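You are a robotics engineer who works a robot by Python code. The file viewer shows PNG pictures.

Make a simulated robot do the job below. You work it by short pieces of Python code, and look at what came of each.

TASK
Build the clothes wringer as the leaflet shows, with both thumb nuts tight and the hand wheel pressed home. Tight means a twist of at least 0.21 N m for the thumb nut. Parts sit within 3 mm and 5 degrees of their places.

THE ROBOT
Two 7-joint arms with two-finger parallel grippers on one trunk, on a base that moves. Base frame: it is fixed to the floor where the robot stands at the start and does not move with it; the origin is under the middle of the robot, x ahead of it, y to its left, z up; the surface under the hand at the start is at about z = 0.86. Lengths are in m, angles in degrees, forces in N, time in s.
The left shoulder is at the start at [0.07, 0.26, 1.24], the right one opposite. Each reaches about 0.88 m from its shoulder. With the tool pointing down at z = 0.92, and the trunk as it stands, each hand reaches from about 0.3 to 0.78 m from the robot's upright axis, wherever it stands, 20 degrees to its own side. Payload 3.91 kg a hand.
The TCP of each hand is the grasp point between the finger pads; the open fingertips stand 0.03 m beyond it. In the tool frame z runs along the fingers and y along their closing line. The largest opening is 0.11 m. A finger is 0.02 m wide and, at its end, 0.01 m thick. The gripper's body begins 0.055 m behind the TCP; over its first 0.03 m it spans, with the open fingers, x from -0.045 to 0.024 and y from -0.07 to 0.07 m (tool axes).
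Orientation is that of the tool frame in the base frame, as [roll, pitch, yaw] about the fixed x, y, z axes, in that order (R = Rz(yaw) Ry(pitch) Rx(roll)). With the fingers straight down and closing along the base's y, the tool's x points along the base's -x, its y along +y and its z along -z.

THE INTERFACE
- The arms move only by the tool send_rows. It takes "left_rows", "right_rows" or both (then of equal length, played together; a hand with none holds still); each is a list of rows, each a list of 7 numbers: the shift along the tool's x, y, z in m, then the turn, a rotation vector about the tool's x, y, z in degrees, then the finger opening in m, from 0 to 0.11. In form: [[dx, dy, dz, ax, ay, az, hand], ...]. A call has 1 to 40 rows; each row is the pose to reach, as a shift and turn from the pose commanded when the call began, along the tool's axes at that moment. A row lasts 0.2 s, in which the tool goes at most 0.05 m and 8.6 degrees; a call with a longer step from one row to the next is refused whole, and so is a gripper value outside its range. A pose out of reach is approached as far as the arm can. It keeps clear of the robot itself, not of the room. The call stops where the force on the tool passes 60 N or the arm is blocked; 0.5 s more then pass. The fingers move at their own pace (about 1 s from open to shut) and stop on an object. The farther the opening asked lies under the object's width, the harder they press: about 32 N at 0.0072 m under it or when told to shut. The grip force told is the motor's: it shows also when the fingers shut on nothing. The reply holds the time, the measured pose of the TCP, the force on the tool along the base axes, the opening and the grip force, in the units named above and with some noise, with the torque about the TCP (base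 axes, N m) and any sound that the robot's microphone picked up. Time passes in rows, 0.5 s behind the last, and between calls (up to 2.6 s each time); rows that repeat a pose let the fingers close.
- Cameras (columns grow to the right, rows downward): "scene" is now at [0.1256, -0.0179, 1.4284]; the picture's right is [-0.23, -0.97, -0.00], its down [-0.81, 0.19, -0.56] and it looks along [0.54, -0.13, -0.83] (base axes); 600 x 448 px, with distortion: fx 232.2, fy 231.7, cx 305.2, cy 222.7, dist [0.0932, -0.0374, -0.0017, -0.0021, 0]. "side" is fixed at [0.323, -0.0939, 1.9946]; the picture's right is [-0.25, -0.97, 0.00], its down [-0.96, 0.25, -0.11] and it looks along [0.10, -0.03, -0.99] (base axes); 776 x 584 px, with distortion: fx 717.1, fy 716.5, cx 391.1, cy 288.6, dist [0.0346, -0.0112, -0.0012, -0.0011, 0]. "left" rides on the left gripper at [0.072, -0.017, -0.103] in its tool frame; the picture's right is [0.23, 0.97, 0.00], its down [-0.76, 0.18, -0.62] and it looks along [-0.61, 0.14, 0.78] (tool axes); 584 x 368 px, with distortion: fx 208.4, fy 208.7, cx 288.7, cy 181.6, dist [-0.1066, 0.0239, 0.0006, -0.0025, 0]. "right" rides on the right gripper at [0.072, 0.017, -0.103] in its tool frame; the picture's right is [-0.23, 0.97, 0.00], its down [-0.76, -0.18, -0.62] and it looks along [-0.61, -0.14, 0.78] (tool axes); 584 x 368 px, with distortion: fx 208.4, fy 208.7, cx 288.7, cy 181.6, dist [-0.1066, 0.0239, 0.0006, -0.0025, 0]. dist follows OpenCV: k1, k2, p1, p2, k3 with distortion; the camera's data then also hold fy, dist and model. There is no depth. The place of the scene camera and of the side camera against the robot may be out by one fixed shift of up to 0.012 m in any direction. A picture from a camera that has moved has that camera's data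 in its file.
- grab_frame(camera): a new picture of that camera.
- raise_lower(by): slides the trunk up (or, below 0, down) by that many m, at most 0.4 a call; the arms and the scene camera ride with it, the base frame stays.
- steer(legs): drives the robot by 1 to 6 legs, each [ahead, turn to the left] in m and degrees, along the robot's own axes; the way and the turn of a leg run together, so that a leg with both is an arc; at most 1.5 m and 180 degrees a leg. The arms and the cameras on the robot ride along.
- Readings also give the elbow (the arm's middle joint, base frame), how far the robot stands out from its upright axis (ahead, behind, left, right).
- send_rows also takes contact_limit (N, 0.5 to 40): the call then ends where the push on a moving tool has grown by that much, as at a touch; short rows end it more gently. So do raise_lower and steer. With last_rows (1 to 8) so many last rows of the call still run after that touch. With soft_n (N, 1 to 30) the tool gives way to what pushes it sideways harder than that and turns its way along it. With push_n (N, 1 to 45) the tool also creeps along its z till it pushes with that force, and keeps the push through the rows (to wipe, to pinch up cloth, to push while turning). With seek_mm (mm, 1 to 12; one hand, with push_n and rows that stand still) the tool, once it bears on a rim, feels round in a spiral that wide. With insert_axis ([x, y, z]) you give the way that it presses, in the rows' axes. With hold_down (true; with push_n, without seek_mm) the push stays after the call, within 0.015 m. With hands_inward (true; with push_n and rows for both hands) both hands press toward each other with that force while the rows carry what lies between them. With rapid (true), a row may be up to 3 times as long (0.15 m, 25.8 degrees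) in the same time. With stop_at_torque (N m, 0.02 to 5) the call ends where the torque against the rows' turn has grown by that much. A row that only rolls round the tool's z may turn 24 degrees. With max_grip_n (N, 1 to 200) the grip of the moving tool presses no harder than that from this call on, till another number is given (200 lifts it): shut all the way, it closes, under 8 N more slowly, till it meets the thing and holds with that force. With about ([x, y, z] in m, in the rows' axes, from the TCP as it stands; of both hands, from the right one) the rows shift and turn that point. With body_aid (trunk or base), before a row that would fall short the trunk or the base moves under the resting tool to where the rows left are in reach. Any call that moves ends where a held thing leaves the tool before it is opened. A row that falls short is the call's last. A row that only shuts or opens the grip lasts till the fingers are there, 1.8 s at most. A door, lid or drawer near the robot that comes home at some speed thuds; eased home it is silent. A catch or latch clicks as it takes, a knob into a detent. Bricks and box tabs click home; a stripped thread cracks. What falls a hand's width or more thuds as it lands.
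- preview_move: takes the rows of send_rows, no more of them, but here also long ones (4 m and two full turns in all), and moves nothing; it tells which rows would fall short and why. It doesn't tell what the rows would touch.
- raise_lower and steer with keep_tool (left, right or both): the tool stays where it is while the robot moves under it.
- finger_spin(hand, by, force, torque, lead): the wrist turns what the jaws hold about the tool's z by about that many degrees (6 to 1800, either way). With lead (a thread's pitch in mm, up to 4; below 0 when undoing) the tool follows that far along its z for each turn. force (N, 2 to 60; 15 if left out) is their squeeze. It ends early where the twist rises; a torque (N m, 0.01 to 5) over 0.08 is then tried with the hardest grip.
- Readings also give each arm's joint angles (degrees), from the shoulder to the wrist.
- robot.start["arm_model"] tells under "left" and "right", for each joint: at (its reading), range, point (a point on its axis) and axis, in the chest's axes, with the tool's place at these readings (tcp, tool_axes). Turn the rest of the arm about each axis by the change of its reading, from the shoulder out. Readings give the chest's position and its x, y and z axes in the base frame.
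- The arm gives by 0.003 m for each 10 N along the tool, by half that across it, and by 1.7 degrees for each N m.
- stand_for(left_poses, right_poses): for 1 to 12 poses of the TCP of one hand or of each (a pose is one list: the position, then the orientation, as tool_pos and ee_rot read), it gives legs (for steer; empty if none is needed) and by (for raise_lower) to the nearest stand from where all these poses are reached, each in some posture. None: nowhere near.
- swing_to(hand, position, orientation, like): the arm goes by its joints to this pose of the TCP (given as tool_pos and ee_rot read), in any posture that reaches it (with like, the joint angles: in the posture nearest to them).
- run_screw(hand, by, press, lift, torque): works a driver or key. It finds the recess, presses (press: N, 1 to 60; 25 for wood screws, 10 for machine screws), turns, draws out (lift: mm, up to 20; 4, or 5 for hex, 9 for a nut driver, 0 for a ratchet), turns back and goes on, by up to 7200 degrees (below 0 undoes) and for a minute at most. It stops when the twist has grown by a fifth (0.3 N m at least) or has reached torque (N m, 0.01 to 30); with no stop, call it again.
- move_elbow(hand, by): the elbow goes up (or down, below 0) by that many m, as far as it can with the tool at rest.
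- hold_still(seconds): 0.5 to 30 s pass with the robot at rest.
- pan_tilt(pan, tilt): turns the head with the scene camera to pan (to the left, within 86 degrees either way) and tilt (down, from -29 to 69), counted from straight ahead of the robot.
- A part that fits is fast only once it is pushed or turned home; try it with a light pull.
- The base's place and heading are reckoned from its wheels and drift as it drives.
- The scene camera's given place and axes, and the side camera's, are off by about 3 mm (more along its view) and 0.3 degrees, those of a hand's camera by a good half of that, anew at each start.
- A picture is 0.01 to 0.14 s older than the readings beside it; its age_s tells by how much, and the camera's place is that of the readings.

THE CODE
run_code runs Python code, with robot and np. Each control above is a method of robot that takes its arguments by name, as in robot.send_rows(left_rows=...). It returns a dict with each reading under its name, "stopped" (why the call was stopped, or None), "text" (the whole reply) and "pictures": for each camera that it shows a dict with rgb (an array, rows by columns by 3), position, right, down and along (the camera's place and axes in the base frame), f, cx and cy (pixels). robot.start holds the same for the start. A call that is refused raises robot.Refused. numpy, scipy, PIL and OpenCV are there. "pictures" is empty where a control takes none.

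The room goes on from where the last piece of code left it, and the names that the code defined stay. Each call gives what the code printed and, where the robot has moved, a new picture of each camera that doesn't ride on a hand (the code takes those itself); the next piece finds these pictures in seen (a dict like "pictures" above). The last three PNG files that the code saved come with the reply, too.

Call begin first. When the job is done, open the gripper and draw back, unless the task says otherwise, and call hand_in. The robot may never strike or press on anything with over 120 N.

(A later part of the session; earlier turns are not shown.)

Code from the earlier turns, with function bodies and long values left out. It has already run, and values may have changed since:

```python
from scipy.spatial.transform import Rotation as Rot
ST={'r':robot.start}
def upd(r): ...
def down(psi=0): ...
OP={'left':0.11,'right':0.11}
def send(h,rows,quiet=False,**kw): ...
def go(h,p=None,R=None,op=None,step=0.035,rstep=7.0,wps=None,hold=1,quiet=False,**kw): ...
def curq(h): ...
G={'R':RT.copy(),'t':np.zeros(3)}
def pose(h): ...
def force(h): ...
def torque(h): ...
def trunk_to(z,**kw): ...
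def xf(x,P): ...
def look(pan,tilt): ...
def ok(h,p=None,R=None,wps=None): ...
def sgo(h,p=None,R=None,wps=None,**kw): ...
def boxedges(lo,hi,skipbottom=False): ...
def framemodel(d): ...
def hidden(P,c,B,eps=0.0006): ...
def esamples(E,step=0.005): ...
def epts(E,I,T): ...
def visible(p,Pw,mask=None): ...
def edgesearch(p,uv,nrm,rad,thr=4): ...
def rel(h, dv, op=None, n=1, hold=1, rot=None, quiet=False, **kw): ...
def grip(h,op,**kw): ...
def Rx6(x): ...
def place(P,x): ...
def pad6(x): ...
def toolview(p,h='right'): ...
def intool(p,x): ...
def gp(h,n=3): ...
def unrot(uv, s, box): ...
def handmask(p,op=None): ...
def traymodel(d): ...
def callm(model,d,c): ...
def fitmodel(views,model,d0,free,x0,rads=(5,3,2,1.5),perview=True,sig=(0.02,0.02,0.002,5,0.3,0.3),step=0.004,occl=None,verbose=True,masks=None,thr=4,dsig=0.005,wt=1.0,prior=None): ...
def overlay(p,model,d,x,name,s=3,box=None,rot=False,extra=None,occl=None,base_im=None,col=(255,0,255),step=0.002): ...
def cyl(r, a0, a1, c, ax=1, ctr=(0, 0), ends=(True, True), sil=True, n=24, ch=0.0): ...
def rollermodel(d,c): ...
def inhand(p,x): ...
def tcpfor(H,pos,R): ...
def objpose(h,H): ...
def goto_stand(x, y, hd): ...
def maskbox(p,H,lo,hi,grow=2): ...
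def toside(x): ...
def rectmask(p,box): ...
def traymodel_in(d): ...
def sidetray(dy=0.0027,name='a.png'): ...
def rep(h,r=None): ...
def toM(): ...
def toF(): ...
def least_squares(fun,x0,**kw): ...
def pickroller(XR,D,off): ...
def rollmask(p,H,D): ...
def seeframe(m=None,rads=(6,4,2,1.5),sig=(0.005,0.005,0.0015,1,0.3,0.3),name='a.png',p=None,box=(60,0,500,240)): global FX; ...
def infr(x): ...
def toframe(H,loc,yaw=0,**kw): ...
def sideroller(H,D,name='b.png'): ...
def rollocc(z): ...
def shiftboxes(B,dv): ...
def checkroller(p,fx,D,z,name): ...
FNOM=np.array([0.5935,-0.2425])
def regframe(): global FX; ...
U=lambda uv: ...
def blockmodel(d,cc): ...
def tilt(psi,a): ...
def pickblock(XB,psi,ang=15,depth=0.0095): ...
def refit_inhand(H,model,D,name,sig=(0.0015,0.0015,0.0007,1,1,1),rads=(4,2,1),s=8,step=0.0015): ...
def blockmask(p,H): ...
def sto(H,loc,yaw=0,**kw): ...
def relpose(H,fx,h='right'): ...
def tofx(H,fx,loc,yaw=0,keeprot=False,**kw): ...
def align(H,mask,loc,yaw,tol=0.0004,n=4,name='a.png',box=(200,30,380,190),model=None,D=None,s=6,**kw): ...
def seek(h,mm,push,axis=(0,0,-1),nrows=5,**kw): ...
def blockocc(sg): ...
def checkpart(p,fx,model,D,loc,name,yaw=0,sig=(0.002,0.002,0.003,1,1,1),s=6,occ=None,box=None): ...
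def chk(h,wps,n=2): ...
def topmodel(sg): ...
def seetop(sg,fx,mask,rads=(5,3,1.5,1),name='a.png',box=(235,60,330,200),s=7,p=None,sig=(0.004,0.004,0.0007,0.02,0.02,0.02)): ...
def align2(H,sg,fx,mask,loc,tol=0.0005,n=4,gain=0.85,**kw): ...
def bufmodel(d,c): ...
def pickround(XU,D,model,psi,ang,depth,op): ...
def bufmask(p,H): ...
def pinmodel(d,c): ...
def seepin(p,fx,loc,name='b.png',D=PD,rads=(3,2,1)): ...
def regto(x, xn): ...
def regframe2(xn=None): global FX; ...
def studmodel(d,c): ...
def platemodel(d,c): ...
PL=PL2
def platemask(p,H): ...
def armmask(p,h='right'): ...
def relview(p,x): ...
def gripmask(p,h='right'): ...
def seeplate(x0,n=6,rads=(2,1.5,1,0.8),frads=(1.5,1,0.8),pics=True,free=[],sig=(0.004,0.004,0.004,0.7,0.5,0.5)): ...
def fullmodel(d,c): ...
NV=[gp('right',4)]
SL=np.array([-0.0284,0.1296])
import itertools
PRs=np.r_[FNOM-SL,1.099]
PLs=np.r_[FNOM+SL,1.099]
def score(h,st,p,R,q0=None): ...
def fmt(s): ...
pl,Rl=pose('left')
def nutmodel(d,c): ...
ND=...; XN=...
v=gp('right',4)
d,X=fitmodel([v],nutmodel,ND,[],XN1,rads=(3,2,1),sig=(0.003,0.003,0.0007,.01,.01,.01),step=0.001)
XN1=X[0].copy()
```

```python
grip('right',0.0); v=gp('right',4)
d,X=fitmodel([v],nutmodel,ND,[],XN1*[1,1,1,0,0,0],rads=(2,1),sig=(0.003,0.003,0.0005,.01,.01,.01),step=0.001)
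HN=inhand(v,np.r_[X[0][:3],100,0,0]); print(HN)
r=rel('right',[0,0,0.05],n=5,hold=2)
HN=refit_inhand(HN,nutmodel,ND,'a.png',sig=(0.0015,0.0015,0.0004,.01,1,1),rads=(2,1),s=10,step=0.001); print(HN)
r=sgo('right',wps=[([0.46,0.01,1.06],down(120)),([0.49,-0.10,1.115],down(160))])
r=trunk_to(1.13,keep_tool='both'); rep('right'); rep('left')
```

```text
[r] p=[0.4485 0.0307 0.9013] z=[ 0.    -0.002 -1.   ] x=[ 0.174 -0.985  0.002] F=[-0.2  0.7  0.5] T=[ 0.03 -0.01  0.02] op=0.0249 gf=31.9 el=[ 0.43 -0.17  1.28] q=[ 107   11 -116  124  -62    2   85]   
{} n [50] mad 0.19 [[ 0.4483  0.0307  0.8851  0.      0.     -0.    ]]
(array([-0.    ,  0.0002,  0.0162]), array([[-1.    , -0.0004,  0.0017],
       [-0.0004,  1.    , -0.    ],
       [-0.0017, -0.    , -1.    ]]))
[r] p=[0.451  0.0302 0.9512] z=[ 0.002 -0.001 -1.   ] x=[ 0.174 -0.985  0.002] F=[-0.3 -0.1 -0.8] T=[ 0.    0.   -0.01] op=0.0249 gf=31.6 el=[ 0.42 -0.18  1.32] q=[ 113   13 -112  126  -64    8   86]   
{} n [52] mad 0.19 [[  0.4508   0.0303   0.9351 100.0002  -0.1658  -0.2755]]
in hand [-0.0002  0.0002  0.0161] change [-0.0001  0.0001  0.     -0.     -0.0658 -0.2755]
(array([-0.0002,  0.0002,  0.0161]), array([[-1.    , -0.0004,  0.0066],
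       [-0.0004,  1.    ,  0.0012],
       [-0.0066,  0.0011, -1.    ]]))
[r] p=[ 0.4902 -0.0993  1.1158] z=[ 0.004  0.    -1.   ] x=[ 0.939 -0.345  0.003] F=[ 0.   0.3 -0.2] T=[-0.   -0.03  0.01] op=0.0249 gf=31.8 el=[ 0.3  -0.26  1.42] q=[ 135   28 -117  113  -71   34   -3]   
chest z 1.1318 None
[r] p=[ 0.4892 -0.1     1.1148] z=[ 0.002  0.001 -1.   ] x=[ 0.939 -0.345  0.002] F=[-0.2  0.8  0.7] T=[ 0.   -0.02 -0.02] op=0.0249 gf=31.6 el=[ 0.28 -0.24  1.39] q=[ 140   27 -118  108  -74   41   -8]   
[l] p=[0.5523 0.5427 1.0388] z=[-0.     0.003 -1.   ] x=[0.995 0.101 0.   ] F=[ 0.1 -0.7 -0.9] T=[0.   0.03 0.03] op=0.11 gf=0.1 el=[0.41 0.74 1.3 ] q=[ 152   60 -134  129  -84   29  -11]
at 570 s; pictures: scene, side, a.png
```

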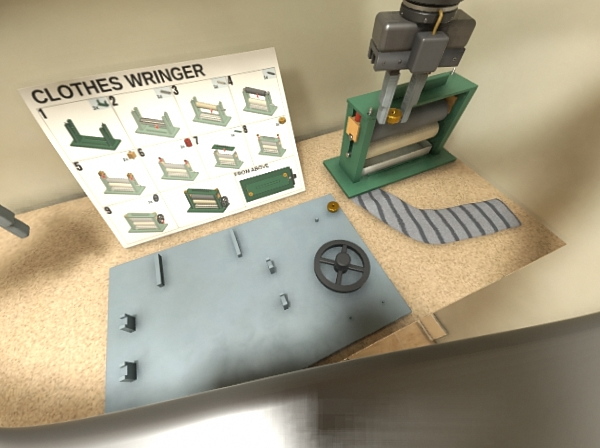

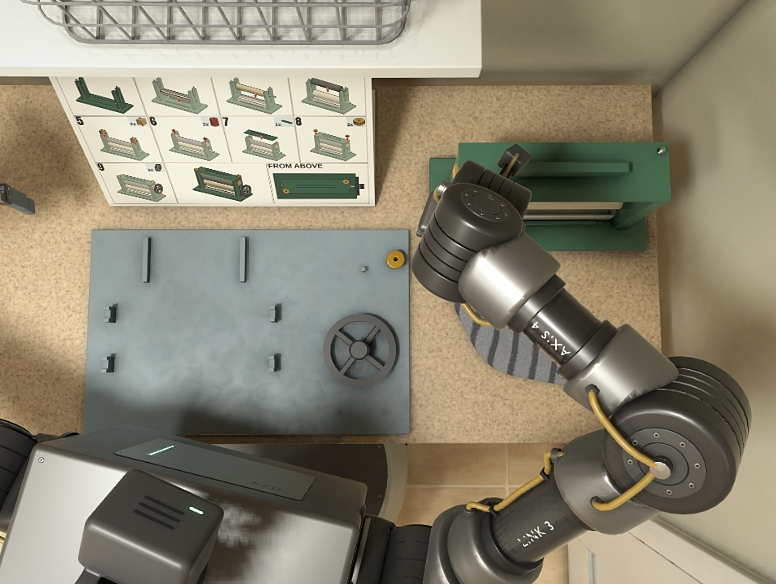

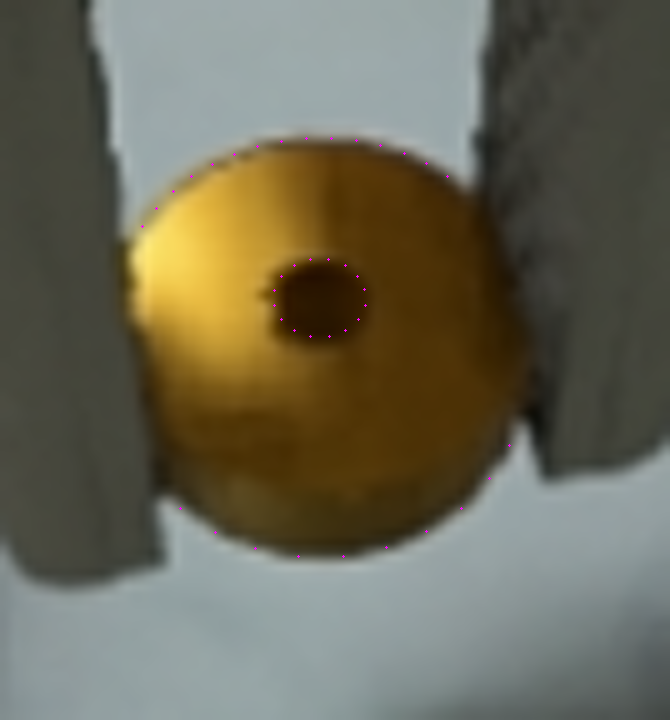

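```python
HN=(np.array([0,0,0.0161]),np.diag([-1.,1,-1]))
def nutmask(p,H=None): return maskbox(p,HN if H is None else H,[-0.015,-0.015,-0.018],[0.015,0.015,0.0005],1)
def spmodel(sg):
    # origin: on the stud's axis, at the plate's top face
    def m(d,c):
        o=np.array([sg*0.0284+d['ox'],-sg*0.1296+d['oy'],-PL['t']])
        E2,B2=platemodel(PL,c-o); E2=E2[:24]
        E=[(a+o,b+o) for a,b in E2]; B=[(np.array(a)+o,np.array(b)+o) for a,b in B2]
        if d['sh']>0: E+=cyl(d['sr'],0.001,d['sh'],c,ax=2,ends=(False,True),n=12)
        return E,B
    return m
SP={1:dict(ox=0,oy=0,sr=0.003,sh=0.012),-1:dict(ox=0,oy=0,sr=0.003,sh=0.012)}
ZP=0.8597+0.1865+0.006
XSL=np.r_[FNOM+SL,ZP,0,0,0]
SLV=[]
for dx,dy,psi in [(-0.035,0,180),(-0.025,0.025,140)]:
    r=sgo('right',XSL[:3]+[dx,dy,0.012+0.034+0.006],down(psi),hold=3,contact_limit=5); SLV.append(gp('right',4))
SP[1],X=fitmodel(SLV,spmodel(1),SP[1],['ox','oy','sh'],XSL,rads=(5,3,2,1),sig=(0.004,0.004,0.001,0.5,0.15,0.15),masks=[nutmask(v) for v in SLV],step=0.001,thr=3)
for i in range(2): overlay(SLV[i],spmodel(1),SP[1],X[i],'ab'[i]+'.png',5,box=(170,0,400,200),rot=True,step=0.002)
```

```text
[r] p=[ 0.5295 -0.1131  1.1049] z=[-0.003  0.002 -1.   ] x=[ 1.    -0.001 -0.003] F=[-0.5  0.5 -0.6] T=[0.01 0.   0.  ] op=0.0249 gf=31.8 el=[ 0.31 -0.22  1.39] q=[ 139   23 -124   99  -71   42  -35] {'shelf': 0.047}  
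[r] p=[ 0.5408 -0.0864  1.1037] z=[-0. -0. -1.] x=[ 0.767 -0.641 -0.   ] F=[ 0.1 -0.1 -0.3] T=[ 0.01 -0.03  0.01] op=0.0249 gf=32.0 el=[ 0.32 -0.21  1.38] q=[ 137   20 -121   97  -72   41    7] {'shelf': 0.041}  
{'ox': 0.8, 'oy': 1.2, 'sh': 12.4} n [507, 223] mad 0.1 
[[ 0.5645 -0.1142  1.0518 -0.204   0.1329 -0.2196]
 [ 0.5653 -0.1145  1.0512 -0.1877 -0.0043  0.0101]]
at 574 s; pictures: scene, side, a.png, b.png
```

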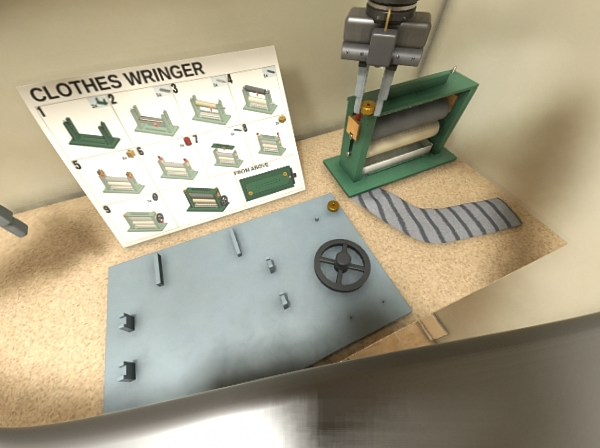

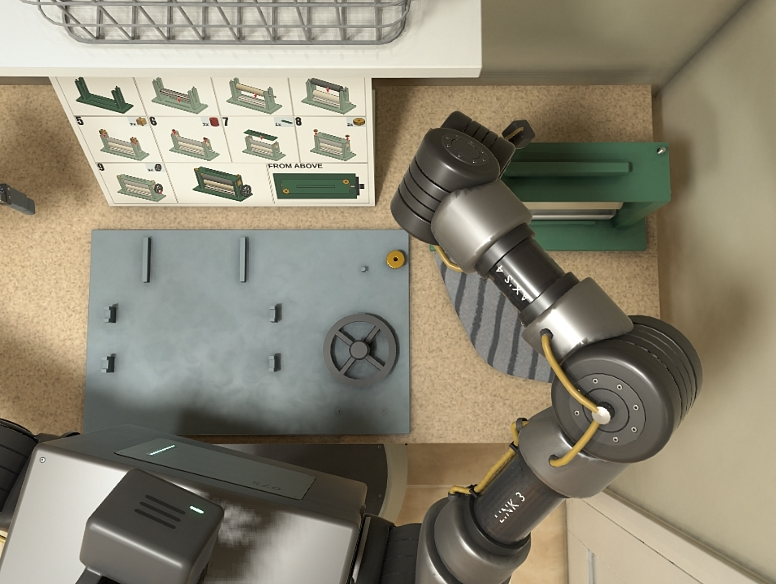

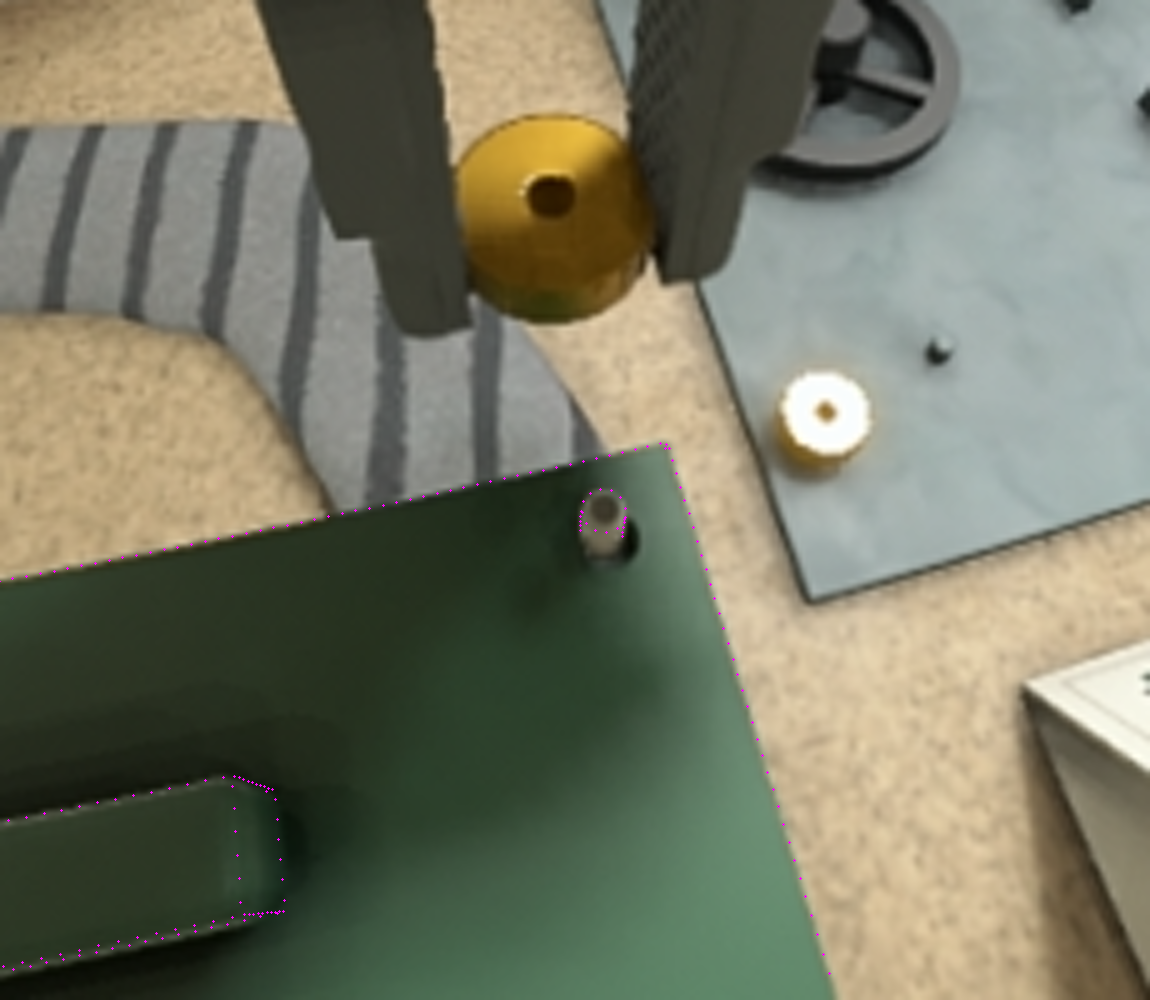

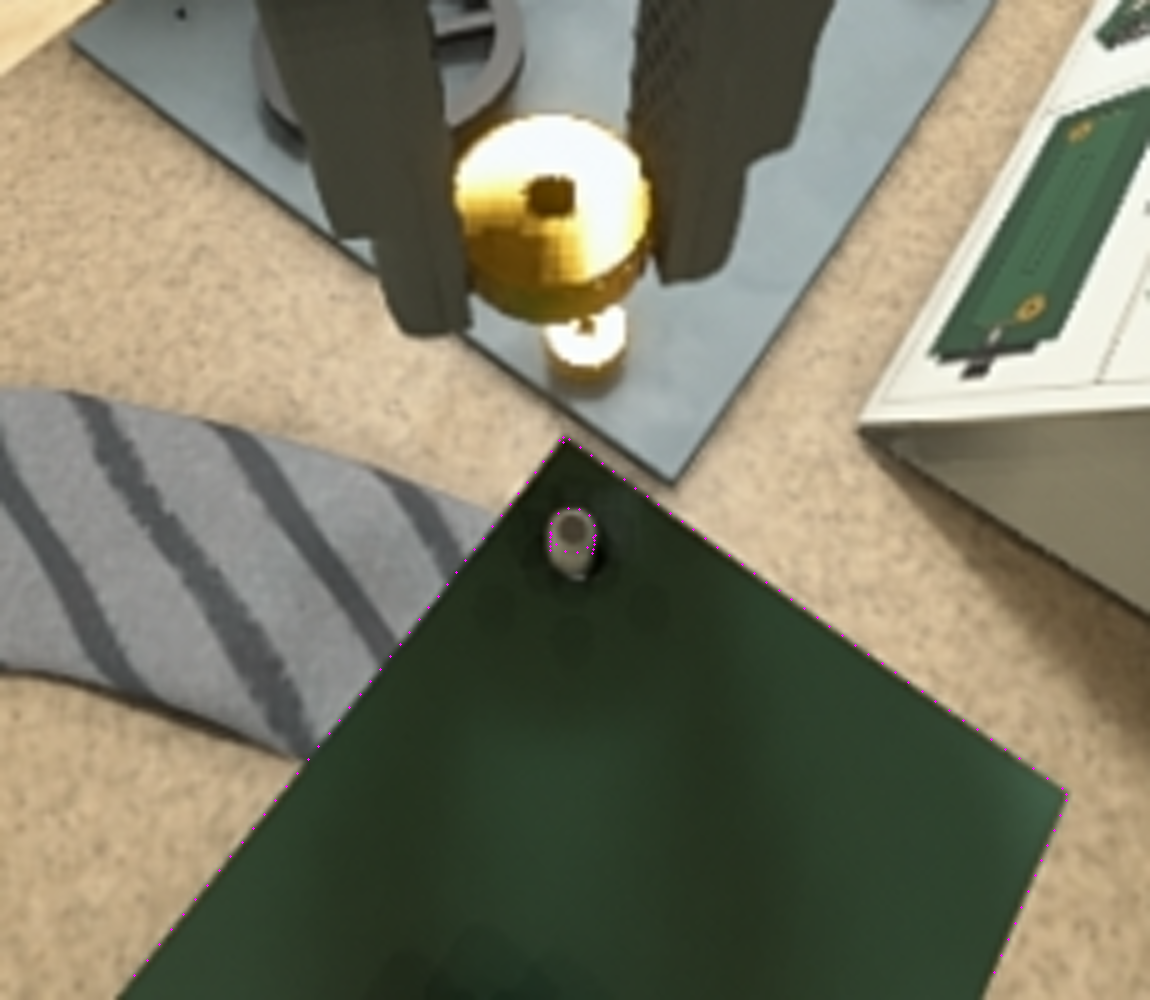

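```python
XSL=X.mean(0); XSL[4:]=0
def seestud(sg,xs,name='a.png',rads=(3,2,1),mask=True,sh=0):
    v=gp('right',4); D=dict(SP[sg],sh=sh)
    d,X=fitmodel([v],spmodel(sg),D,[],xs*[1,1,1,1,0,0],rads=rads,sig=(0.003,0.003,0.0007,0.4,0.1,0.1),masks=[nutmask(v)] if mask else None,step=0.001,thr=3,verbose=False)
    if name: overlay(v,spmodel(sg),D,X[0],name,5,box=(170,0,400,200),rot=True,step=0.002)
    return v,X[0]
def alignnut(sg,xs,zb,n=4,tol=0.0004):
    for i in range(n):
        v,xs=seestud(sg,xs); t,R=v['tcp']; e=t+R@np.array([HN[0][0],HN[0][1],0.034])-xs[:3]-[0,0,zb]; print('  err',np.round(e*1000,2),'tool z',np.round(R[:,2],4))
        if np.abs(e[:2]).max()<tol or i==n-1: break
        rel('right',-0.85*e,hold=2,quiet=True)
    return xs
r=sgo('right',XSL[:3]+[0,0,0.0135+0.034+0.005],down(190),hold=3,contact_limit=5)
XSL=alignnut(1,XSL,0.0165)
```

```text
[r] p=[ 0.5659 -0.1144  1.1046] z=[ 0.004 -0.003 -1.   ] x=[0.985 0.171 0.003] F=[ 0.5 -0.2 -1.1] T=[ 0.01 -0.04 -0.02] op=0.0249 gf=31.8 el=[ 0.32 -0.19  1.39] q=[ 138   17 -131   91  -66   45  -48] {'shelf': 0.026}  
  err [0.62 0.15 2.38] tool z [ 0.004  -0.0028 -1.    ]
  err [-0.5  -0.41 -0.36] tool z [ 0.004  -0.0028 -1.    ]
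  err [ 0.18  0.75 -0.26] tool z [ 0.004  -0.0029 -1.    ]
  err [ 0.05 -0.12  0.  ] tool z [ 0.004  -0.0029 -1.    ]
at 579 s; pictures: scene, side, a.png
```

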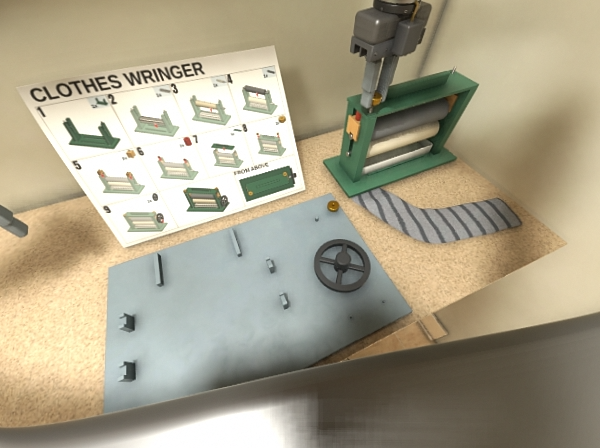

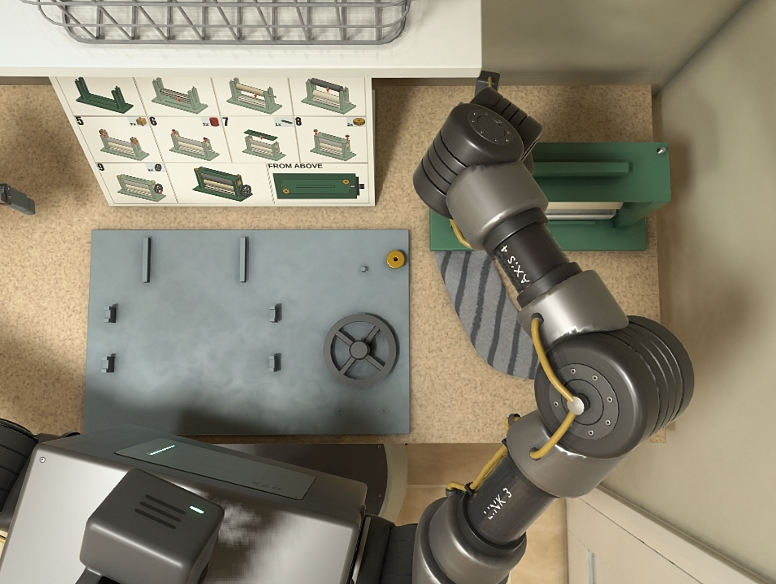

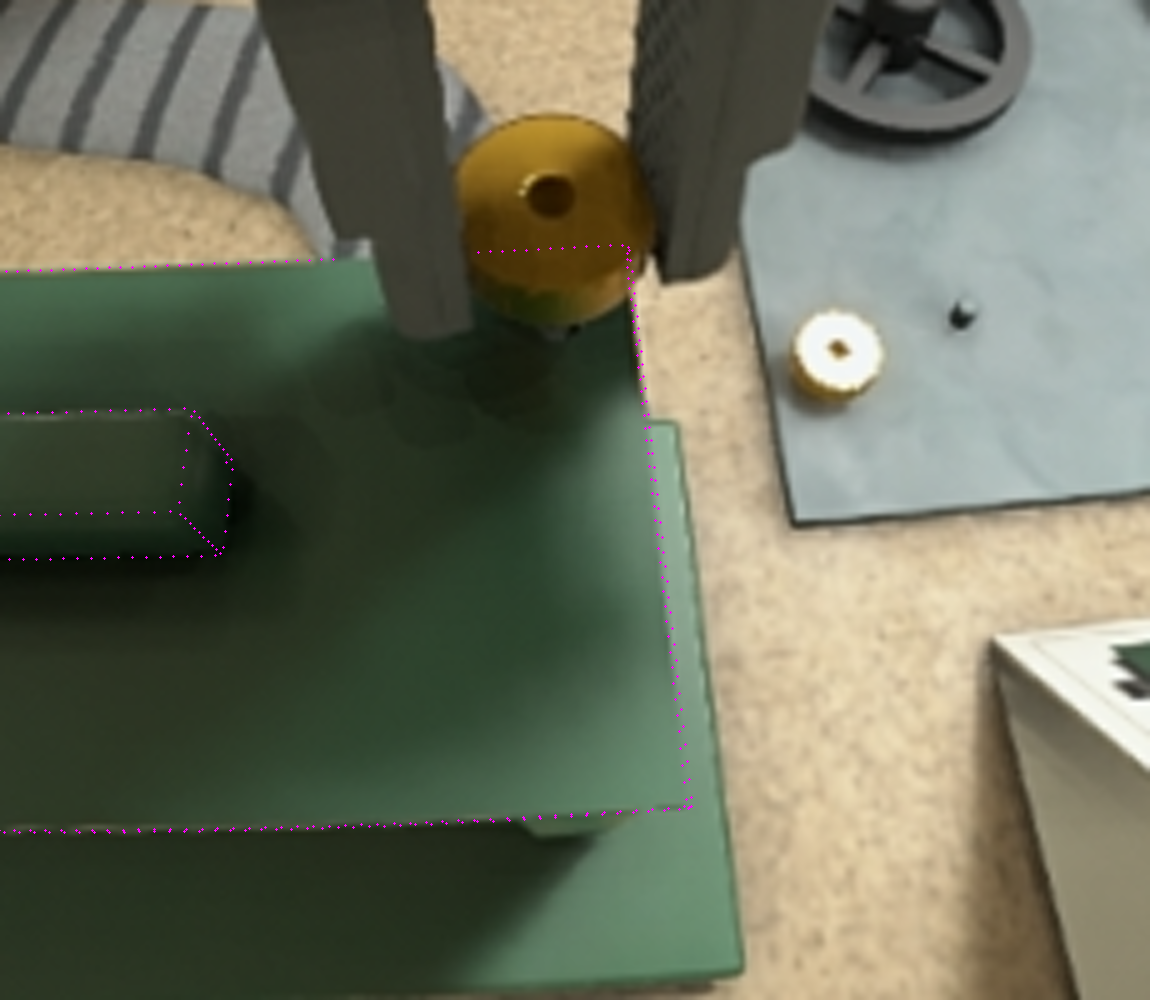

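```python
r=seek('right',2,4); print(r['stopped'])
def nutstate(sg,xs,name='a.png'):
    v,xs=seestud(sg,xs,None); t,R=v['tcp']
    d,X=fitmodel([v],nutmodel,ND,[],np.r_[t+R@HN[0],0,0,0],rads=(3,2,1),sig=(0.001,0.001,0.004,.01,.01,.01),step=0.001,verbose=False)
    im=overlay(v,spmodel(sg),dict(SP[sg],sh=0),xs,None,7,box=(210,70,370,200),step=0.002); overlay(v,nutmodel,ND,X[0],name,7,box=(210,70,370,200),rot=True,base_im=im,col=(0,255,255),step=0.002)
    print('TCP rel stud mm',np.round((t-xs[:3])*1000,1),'nut top rel stud',np.round((X[0][:3]-xs[:3])*1000,1),'nut in hand',np.round(R.T@(X[0][:3]-t)*1000,1),'psi',round(np.degrees(np.arctan2(R[1,0],R[0,0]))%360+180,1)%360)
    return xs
XSL=nutstate(1,XSL)
```

```text
[r] p=[ 0.565  -0.1152  1.0899] z=[ 0.007 -0.    -1.   ] x=[0.983 0.184 0.007] F=[ 6.6 -3.7  4.1] T=[0.03 0.02 0.01] op=0.0249 gf=31.7 el=[ 0.32 -0.2   1.39] q=[ 137   18 -129   92  -67   42  -48] {'shelf': 0.035}  the right tool went since the first touch: [-0.0004, 0.0001, -0.0002]
None
TCP rel stud mm [ 0.3  0.2 38. ] nut top rel stud [ 1.1  0.2 23. ] nut in hand [ 0.7  0.2 15. ] psi 190.6
at 597 s; pictures: scene, side, a.png
```

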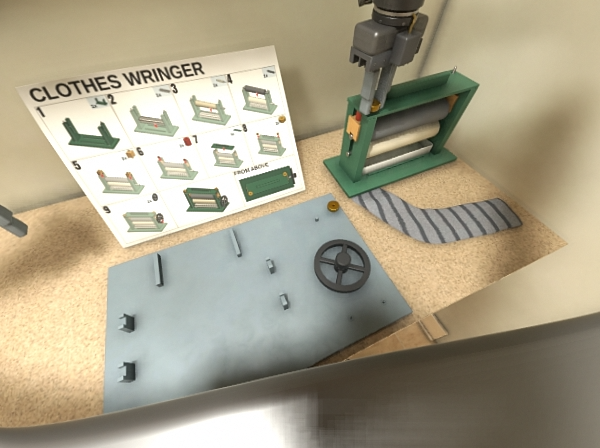

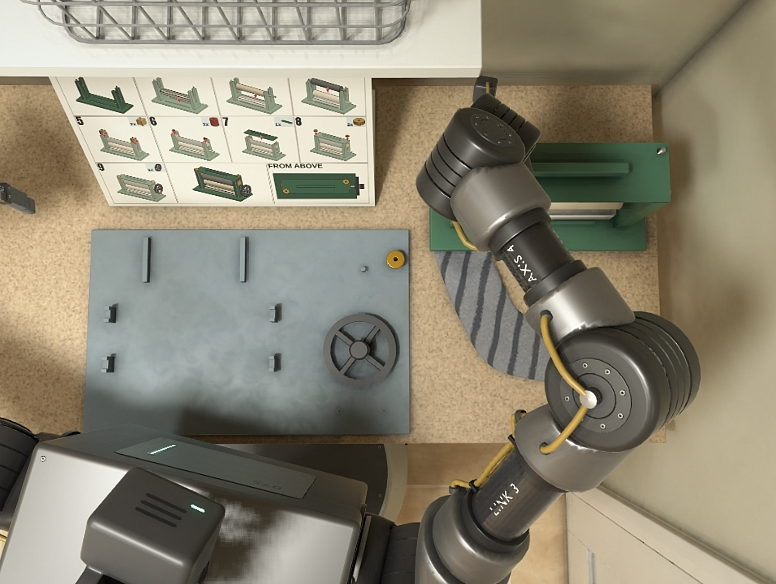

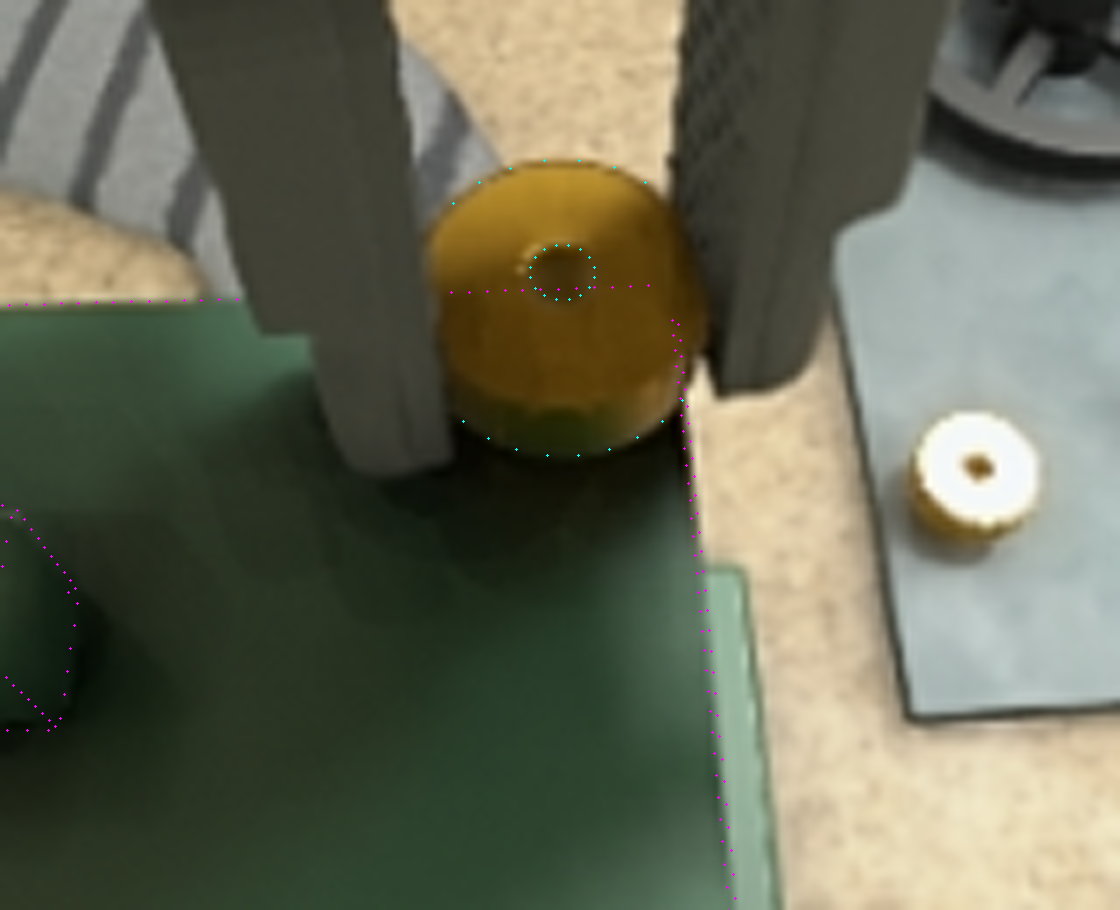

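```python
def meanF(h='right',s=1.0):
    r=upd(robot.hold_still(seconds=s)); return G['R'].T@np.array(r[h+'_mean force'])
def relax(h='right',fz=None,n=3):
    for i in range(n):
        F=meanF(h); print('F',np.round(F,2))
        dv=np.r_[F[:2]*0.00015,0 if fz is None else (F[2]-fz)*0.0003]
        if np.linalg.norm(F[:2])<1.0 and (fz is None or abs(F[2]-fz)<1): break
        rel(h,dv,hold=1,quiet=True)
relax(fz=2)
t0=ST['r']['time_s']
r=upd(robot.finger_spin(hand='right',by=120,force=15,torque=0.28,lead=1.0)); print(r['stopped']); print([l for l in r['text'].split('\n') if not l.startswith('left')]); rep('right'); print('dt',r['time_s']-t0)
OP['right']=r['right_opening']
XSL=nutstate(1,XSL)
```

```text
F [ 6.9  -3.17  3.71]
F [ 5.24 -2.53  3.87]
F [ 2.05 -2.74  1.47]
None
['time_s: 608.5', 'right_tool_pos: [0.4823, -0.254, 1.0867]', 'right_ee_rot: [-179.5, -0.3, -123.5]', 'right_force: [-0.1, -0.6, -0.4]', 'right_mean force: [0.31, -0.7, 0.24]', 'right_ft_torque: [-0.01, 0.0, -0.02]', 'right_opening: 0.0402', 'right_gripper_force: 0.0', 'right_joint angles: [128.0, 22.0, -112.5, 88.8, -84.8, 34.4, 66.1]', 'right_elbow: [0.2421, -0.3087, 1.3428]', 'trunk travel left (down, up): [-0.64, 0.3]', 'robot x, y, heading: [0.1084, 0.1943, -28.7]', 'stands out: [0.604, 0.284, 0.657, 0.453]', 'chest position: [0.1066, 0.1959, 1.1291]', 'chest axes: [[0.8766, -0.4812, -0.0003], [0.4812, 0.8766, -0.0001], [0.0003, 0.0, 1.0]]', 'head pan, tilt: [-10.0, 55.0]', 'stops so far: 1', 'fingers rolled: 120.0', 'strokes: 2']
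[r] p=[ 0.5636 -0.1144  1.0867] z=[ 0.007 -0.008 -1.   ] x=[-0.329 -0.944  0.005] F=[ 0.1 -0.6 -0.4] T=[-0.01 -0.   -0.02] op=0.0402 gf=0.0 el=[ 0.34 -0.23  1.34] q=[ 128   22 -112   89  -85   34   66] {'shelf': 0.026}  fingers rolled: 120.0 | strokes: 2
dt 6.7000000000000455
TCP rel stud mm [-1.5 -1.  36.9] nut top rel stud [-0.8 -2.2 22.4] nut in hand [ 0.9 -0.9 14.5] psi 70.80000000000001
at 609 s; pictures: scene, side, a.png
```

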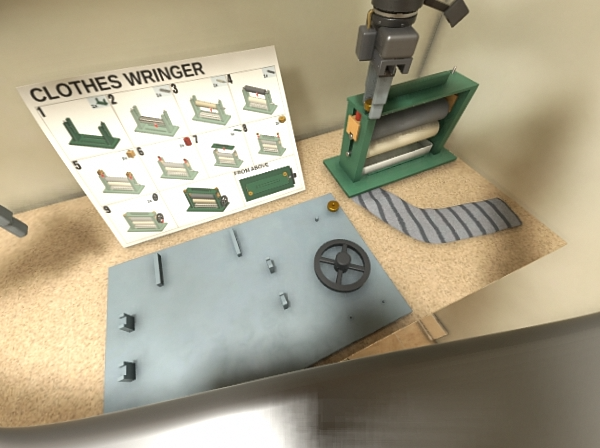

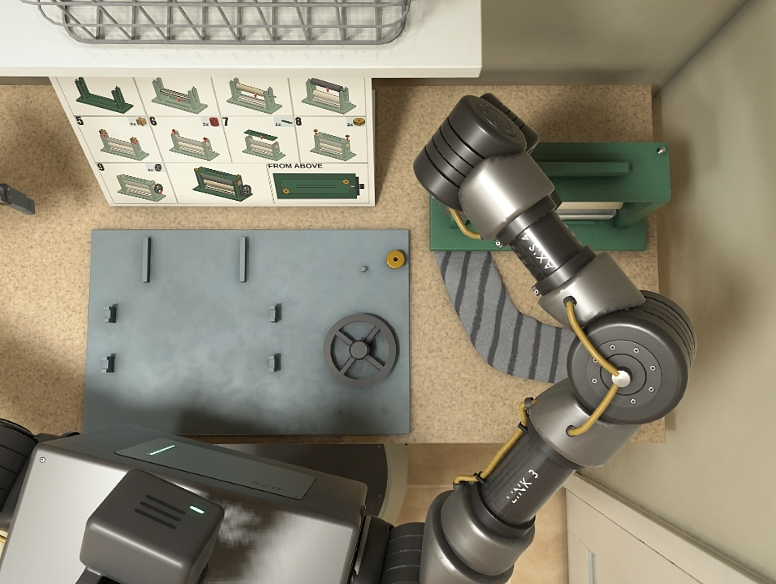

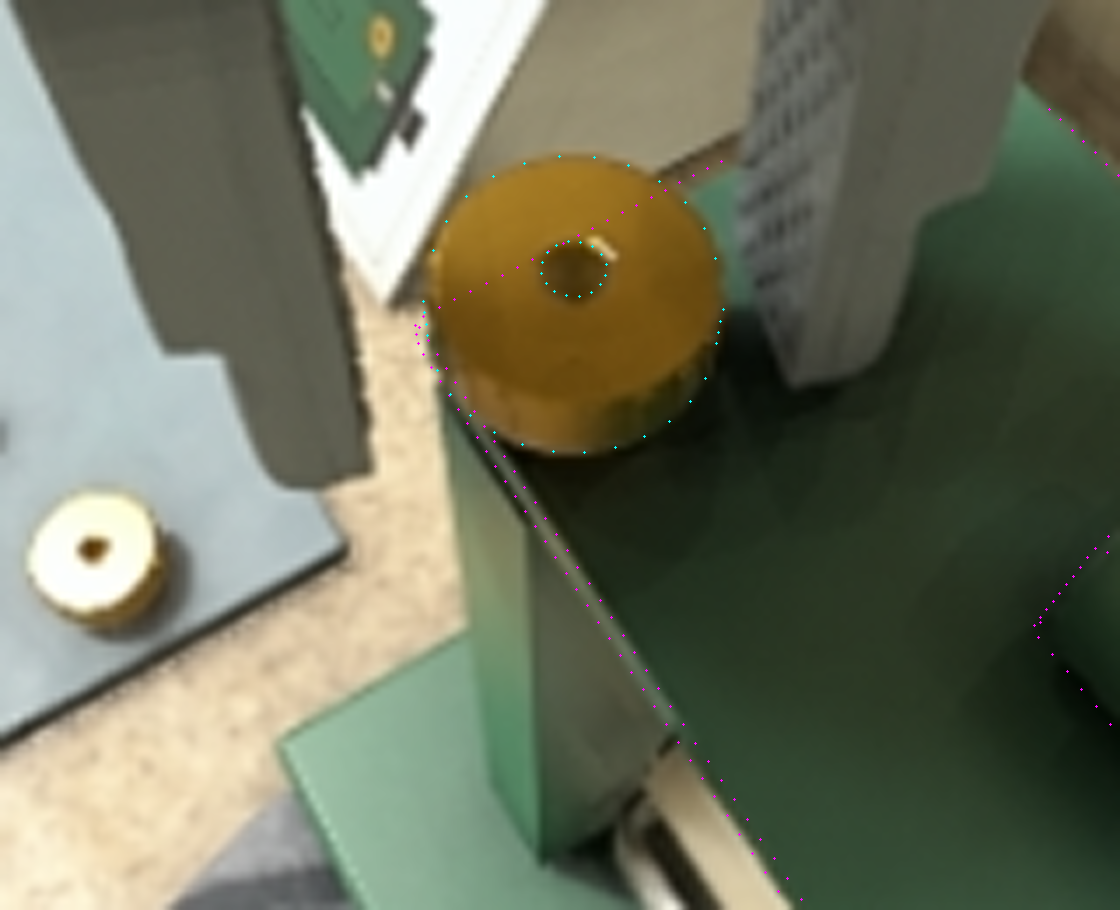

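```python
def psi_of(h='right'):
    R=pose(h)[1]; return (np.degrees(np.arctan2(R[1,0],R[0,0]))+180)%360
def backto(psi,op=0.040,dv=(0,0,0),level=True):
    # open, then roll back to psi about the vertical, upright, shifted by dv (table axes)
    grip('right',op)
    p,R=pose('right'); Rt=down(psi); tot=(psi_of()-psi+180)%360-180
    if tot>20: tot-=360
    n=int(np.ceil(abs(tot)/20)); rows=[]
    for i in range(1,n+1): rows.append([0,0,0,0,0,float(tot*i/n),op])
    if abs(tot)>1:
        if abs(tot)>170:
            send('right',[[0,0,0,0,0,float(tot/2*i/5),op] for i in range(1,6)],quiet=True,contact_limit=8); return backto(psi,op,dv)
        r=send('right',rows+[rows[-1]],quiet=True)
    if level or np.any(dv):
        p,R=pose('right'); rv=Rot.from_matrix(down(psi_of())@R.T).as_rotvec(degrees=True)
        if np.linalg.norm(rv)<0.35: rv=rv*0
        if np.any(rv) or np.any(dv): rel('right',dv,rot=rv,hold=1,quiet=True)
def turn(deg,lead=1.0,tq=0.1,step=12,**kw):
    n=int(np.ceil(abs(deg)/step)); p0=psi_of()
    rows=[[0,0,lead*1e-3*deg/360*i/n,0,0,float(deg*i/n),0.0] for i in range(1,n+1)]
    r=send('right',rows+[rows[-1]]*2,quiet=True,stop_at_torque=tq,**kw)
    print('  turned',round((p0-psi_of()+90)%360-90,1),'F',np.round(force('right'),1),'T',np.round(torque('right'),3),'z',round(pose('right')[0][2],4),'q',np.round(curq('right')).astype(int),[l for l in r['text'].split('\n') if 'sound' in l or 'leant' in l])
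    return r
def centre(sg,xs,ztop=None,name=None):
    # shift that puts the tool axis on the nut, from the nut seen between the open fingers
    v,xs=seestud(sg,xs,None); t,R=v['tcp']
    d,X=fitmodel([v],nutmodel,ND,[],np.r_[xs[:2],t[2]-0.0155,0,0,0],rads=(3,2,1),sig=(0.0004,0.0004,0.004,.01,.01,.01),step=0.001,verbose=False)
    if name:
        im=overlay(v,spmodel(sg),dict(SP[sg],sh=0),xs,None,7,box=(210,70,370,200),step=0.002); overlay(v,nutmodel,ND,X[0],name,7,box=(210,70,370,200),rot=True,base_im=im,col=(0,255,255),step=0.002)
    e=X[0][:3]-(t+R@np.array([0,0,0.016])); print('  nut top above plate %.1f mm; offset'%((X[0][2]-xs[2])*1000),np.round(e*1000,1),'nut-stud',np.round((X[0][:2]-xs[:2])*1000,1))
    return xs,e
OP['right']=0.04
backto(220); rep('right')
XSL,e=centre(1,XSL,name='a.png')
rel('right',e*[0.9,0.9,0],quiet=True); grip('right',0.0,max_grip_n=16)
r=turn(140)
backto(220); XSL,e=centre(1,XSL,name='b.png'); rep('right')
```

```text
[r] p=[ 0.5635 -0.1145  1.0868] z=[ 0.007 -0.008 -1.   ] x=[-0.329 -0.944  0.005] F=[-1.2  0.2 -1.3] T=[0.   0.   0.01] op=0.0402 gf=0.0 el=[ 0.34 -0.23  1.34] q=[ 128   22 -112   89  -85   34   66] {'shelf': 0.026}  
[r] p=[ 0.5636 -0.1144  1.0872] z=[ 0.003  0.002 -1.   ] x=[0.767 0.642 0.003] F=[-0.5 -0.2 -0.3] T=[-0.    0.01  0.03] op=0.0402 gf=0.0 el=[ 0.32 -0.2   1.39] q=[ 137   18 -131   92  -65   43  -77] {'shelf': 0.036}  
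  nut top above plate 21.5 mm; offset [ 1.4 -0.3  0.2] nut-stud [ 0.5 -0.3]
[r] p=[ 0.5651 -0.1147  1.0887] z=[ 0.003  0.002 -1.   ] x=[0.769 0.639 0.003] F=[-0.6  0.3  0.8] T=[0.03 0.02 0.01] op=0.027 gf=15.0 el=[ 0.32 -0.2   1.38] q=[ 137   18 -131   92  -65   43  -77] {'shelf': 0.036}  
  turned 140.0 F [ 0.5  1.5 -0.3] T [0.026 0.058 0.01 ] z 1.0887 q [ 133   20 -123   91  -74   40   60] []
[r] p=[ 0.5639 -0.1139  1.0872] z=[ 0.001 -0.004 -1.   ] x=[-0.178 -0.984  0.003] F=[0.2 0.3 0.3] T=[-0.01 -0.02 -0.03] op=0.0403 gf=0.1 el=[ 0.33 -0.21  1.37] q=[ 133   20 -123   91  -74   40   60] {'shelf': 0.031}  
  nut top above plate 21.2 mm; offset [ 0.4 -0.9  0.3] nut-stud [ 0.4 -0. ]
[r] p=[ 0.5638 -0.1134  1.0876] z=[ 0.004  0.001 -1.   ] x=[0.761 0.648 0.003] F=[-0.8  0.1  1.1] T=[-0.04 -0.01  0.  ] op=0.0403 gf=0.0 el=[ 0.32 -0.2   1.39] q=[ 137   18 -131   92  -64   43  -77] {'shelf': 0.036}
at 620 s; pictures: scene, side, a.png, b.png
```

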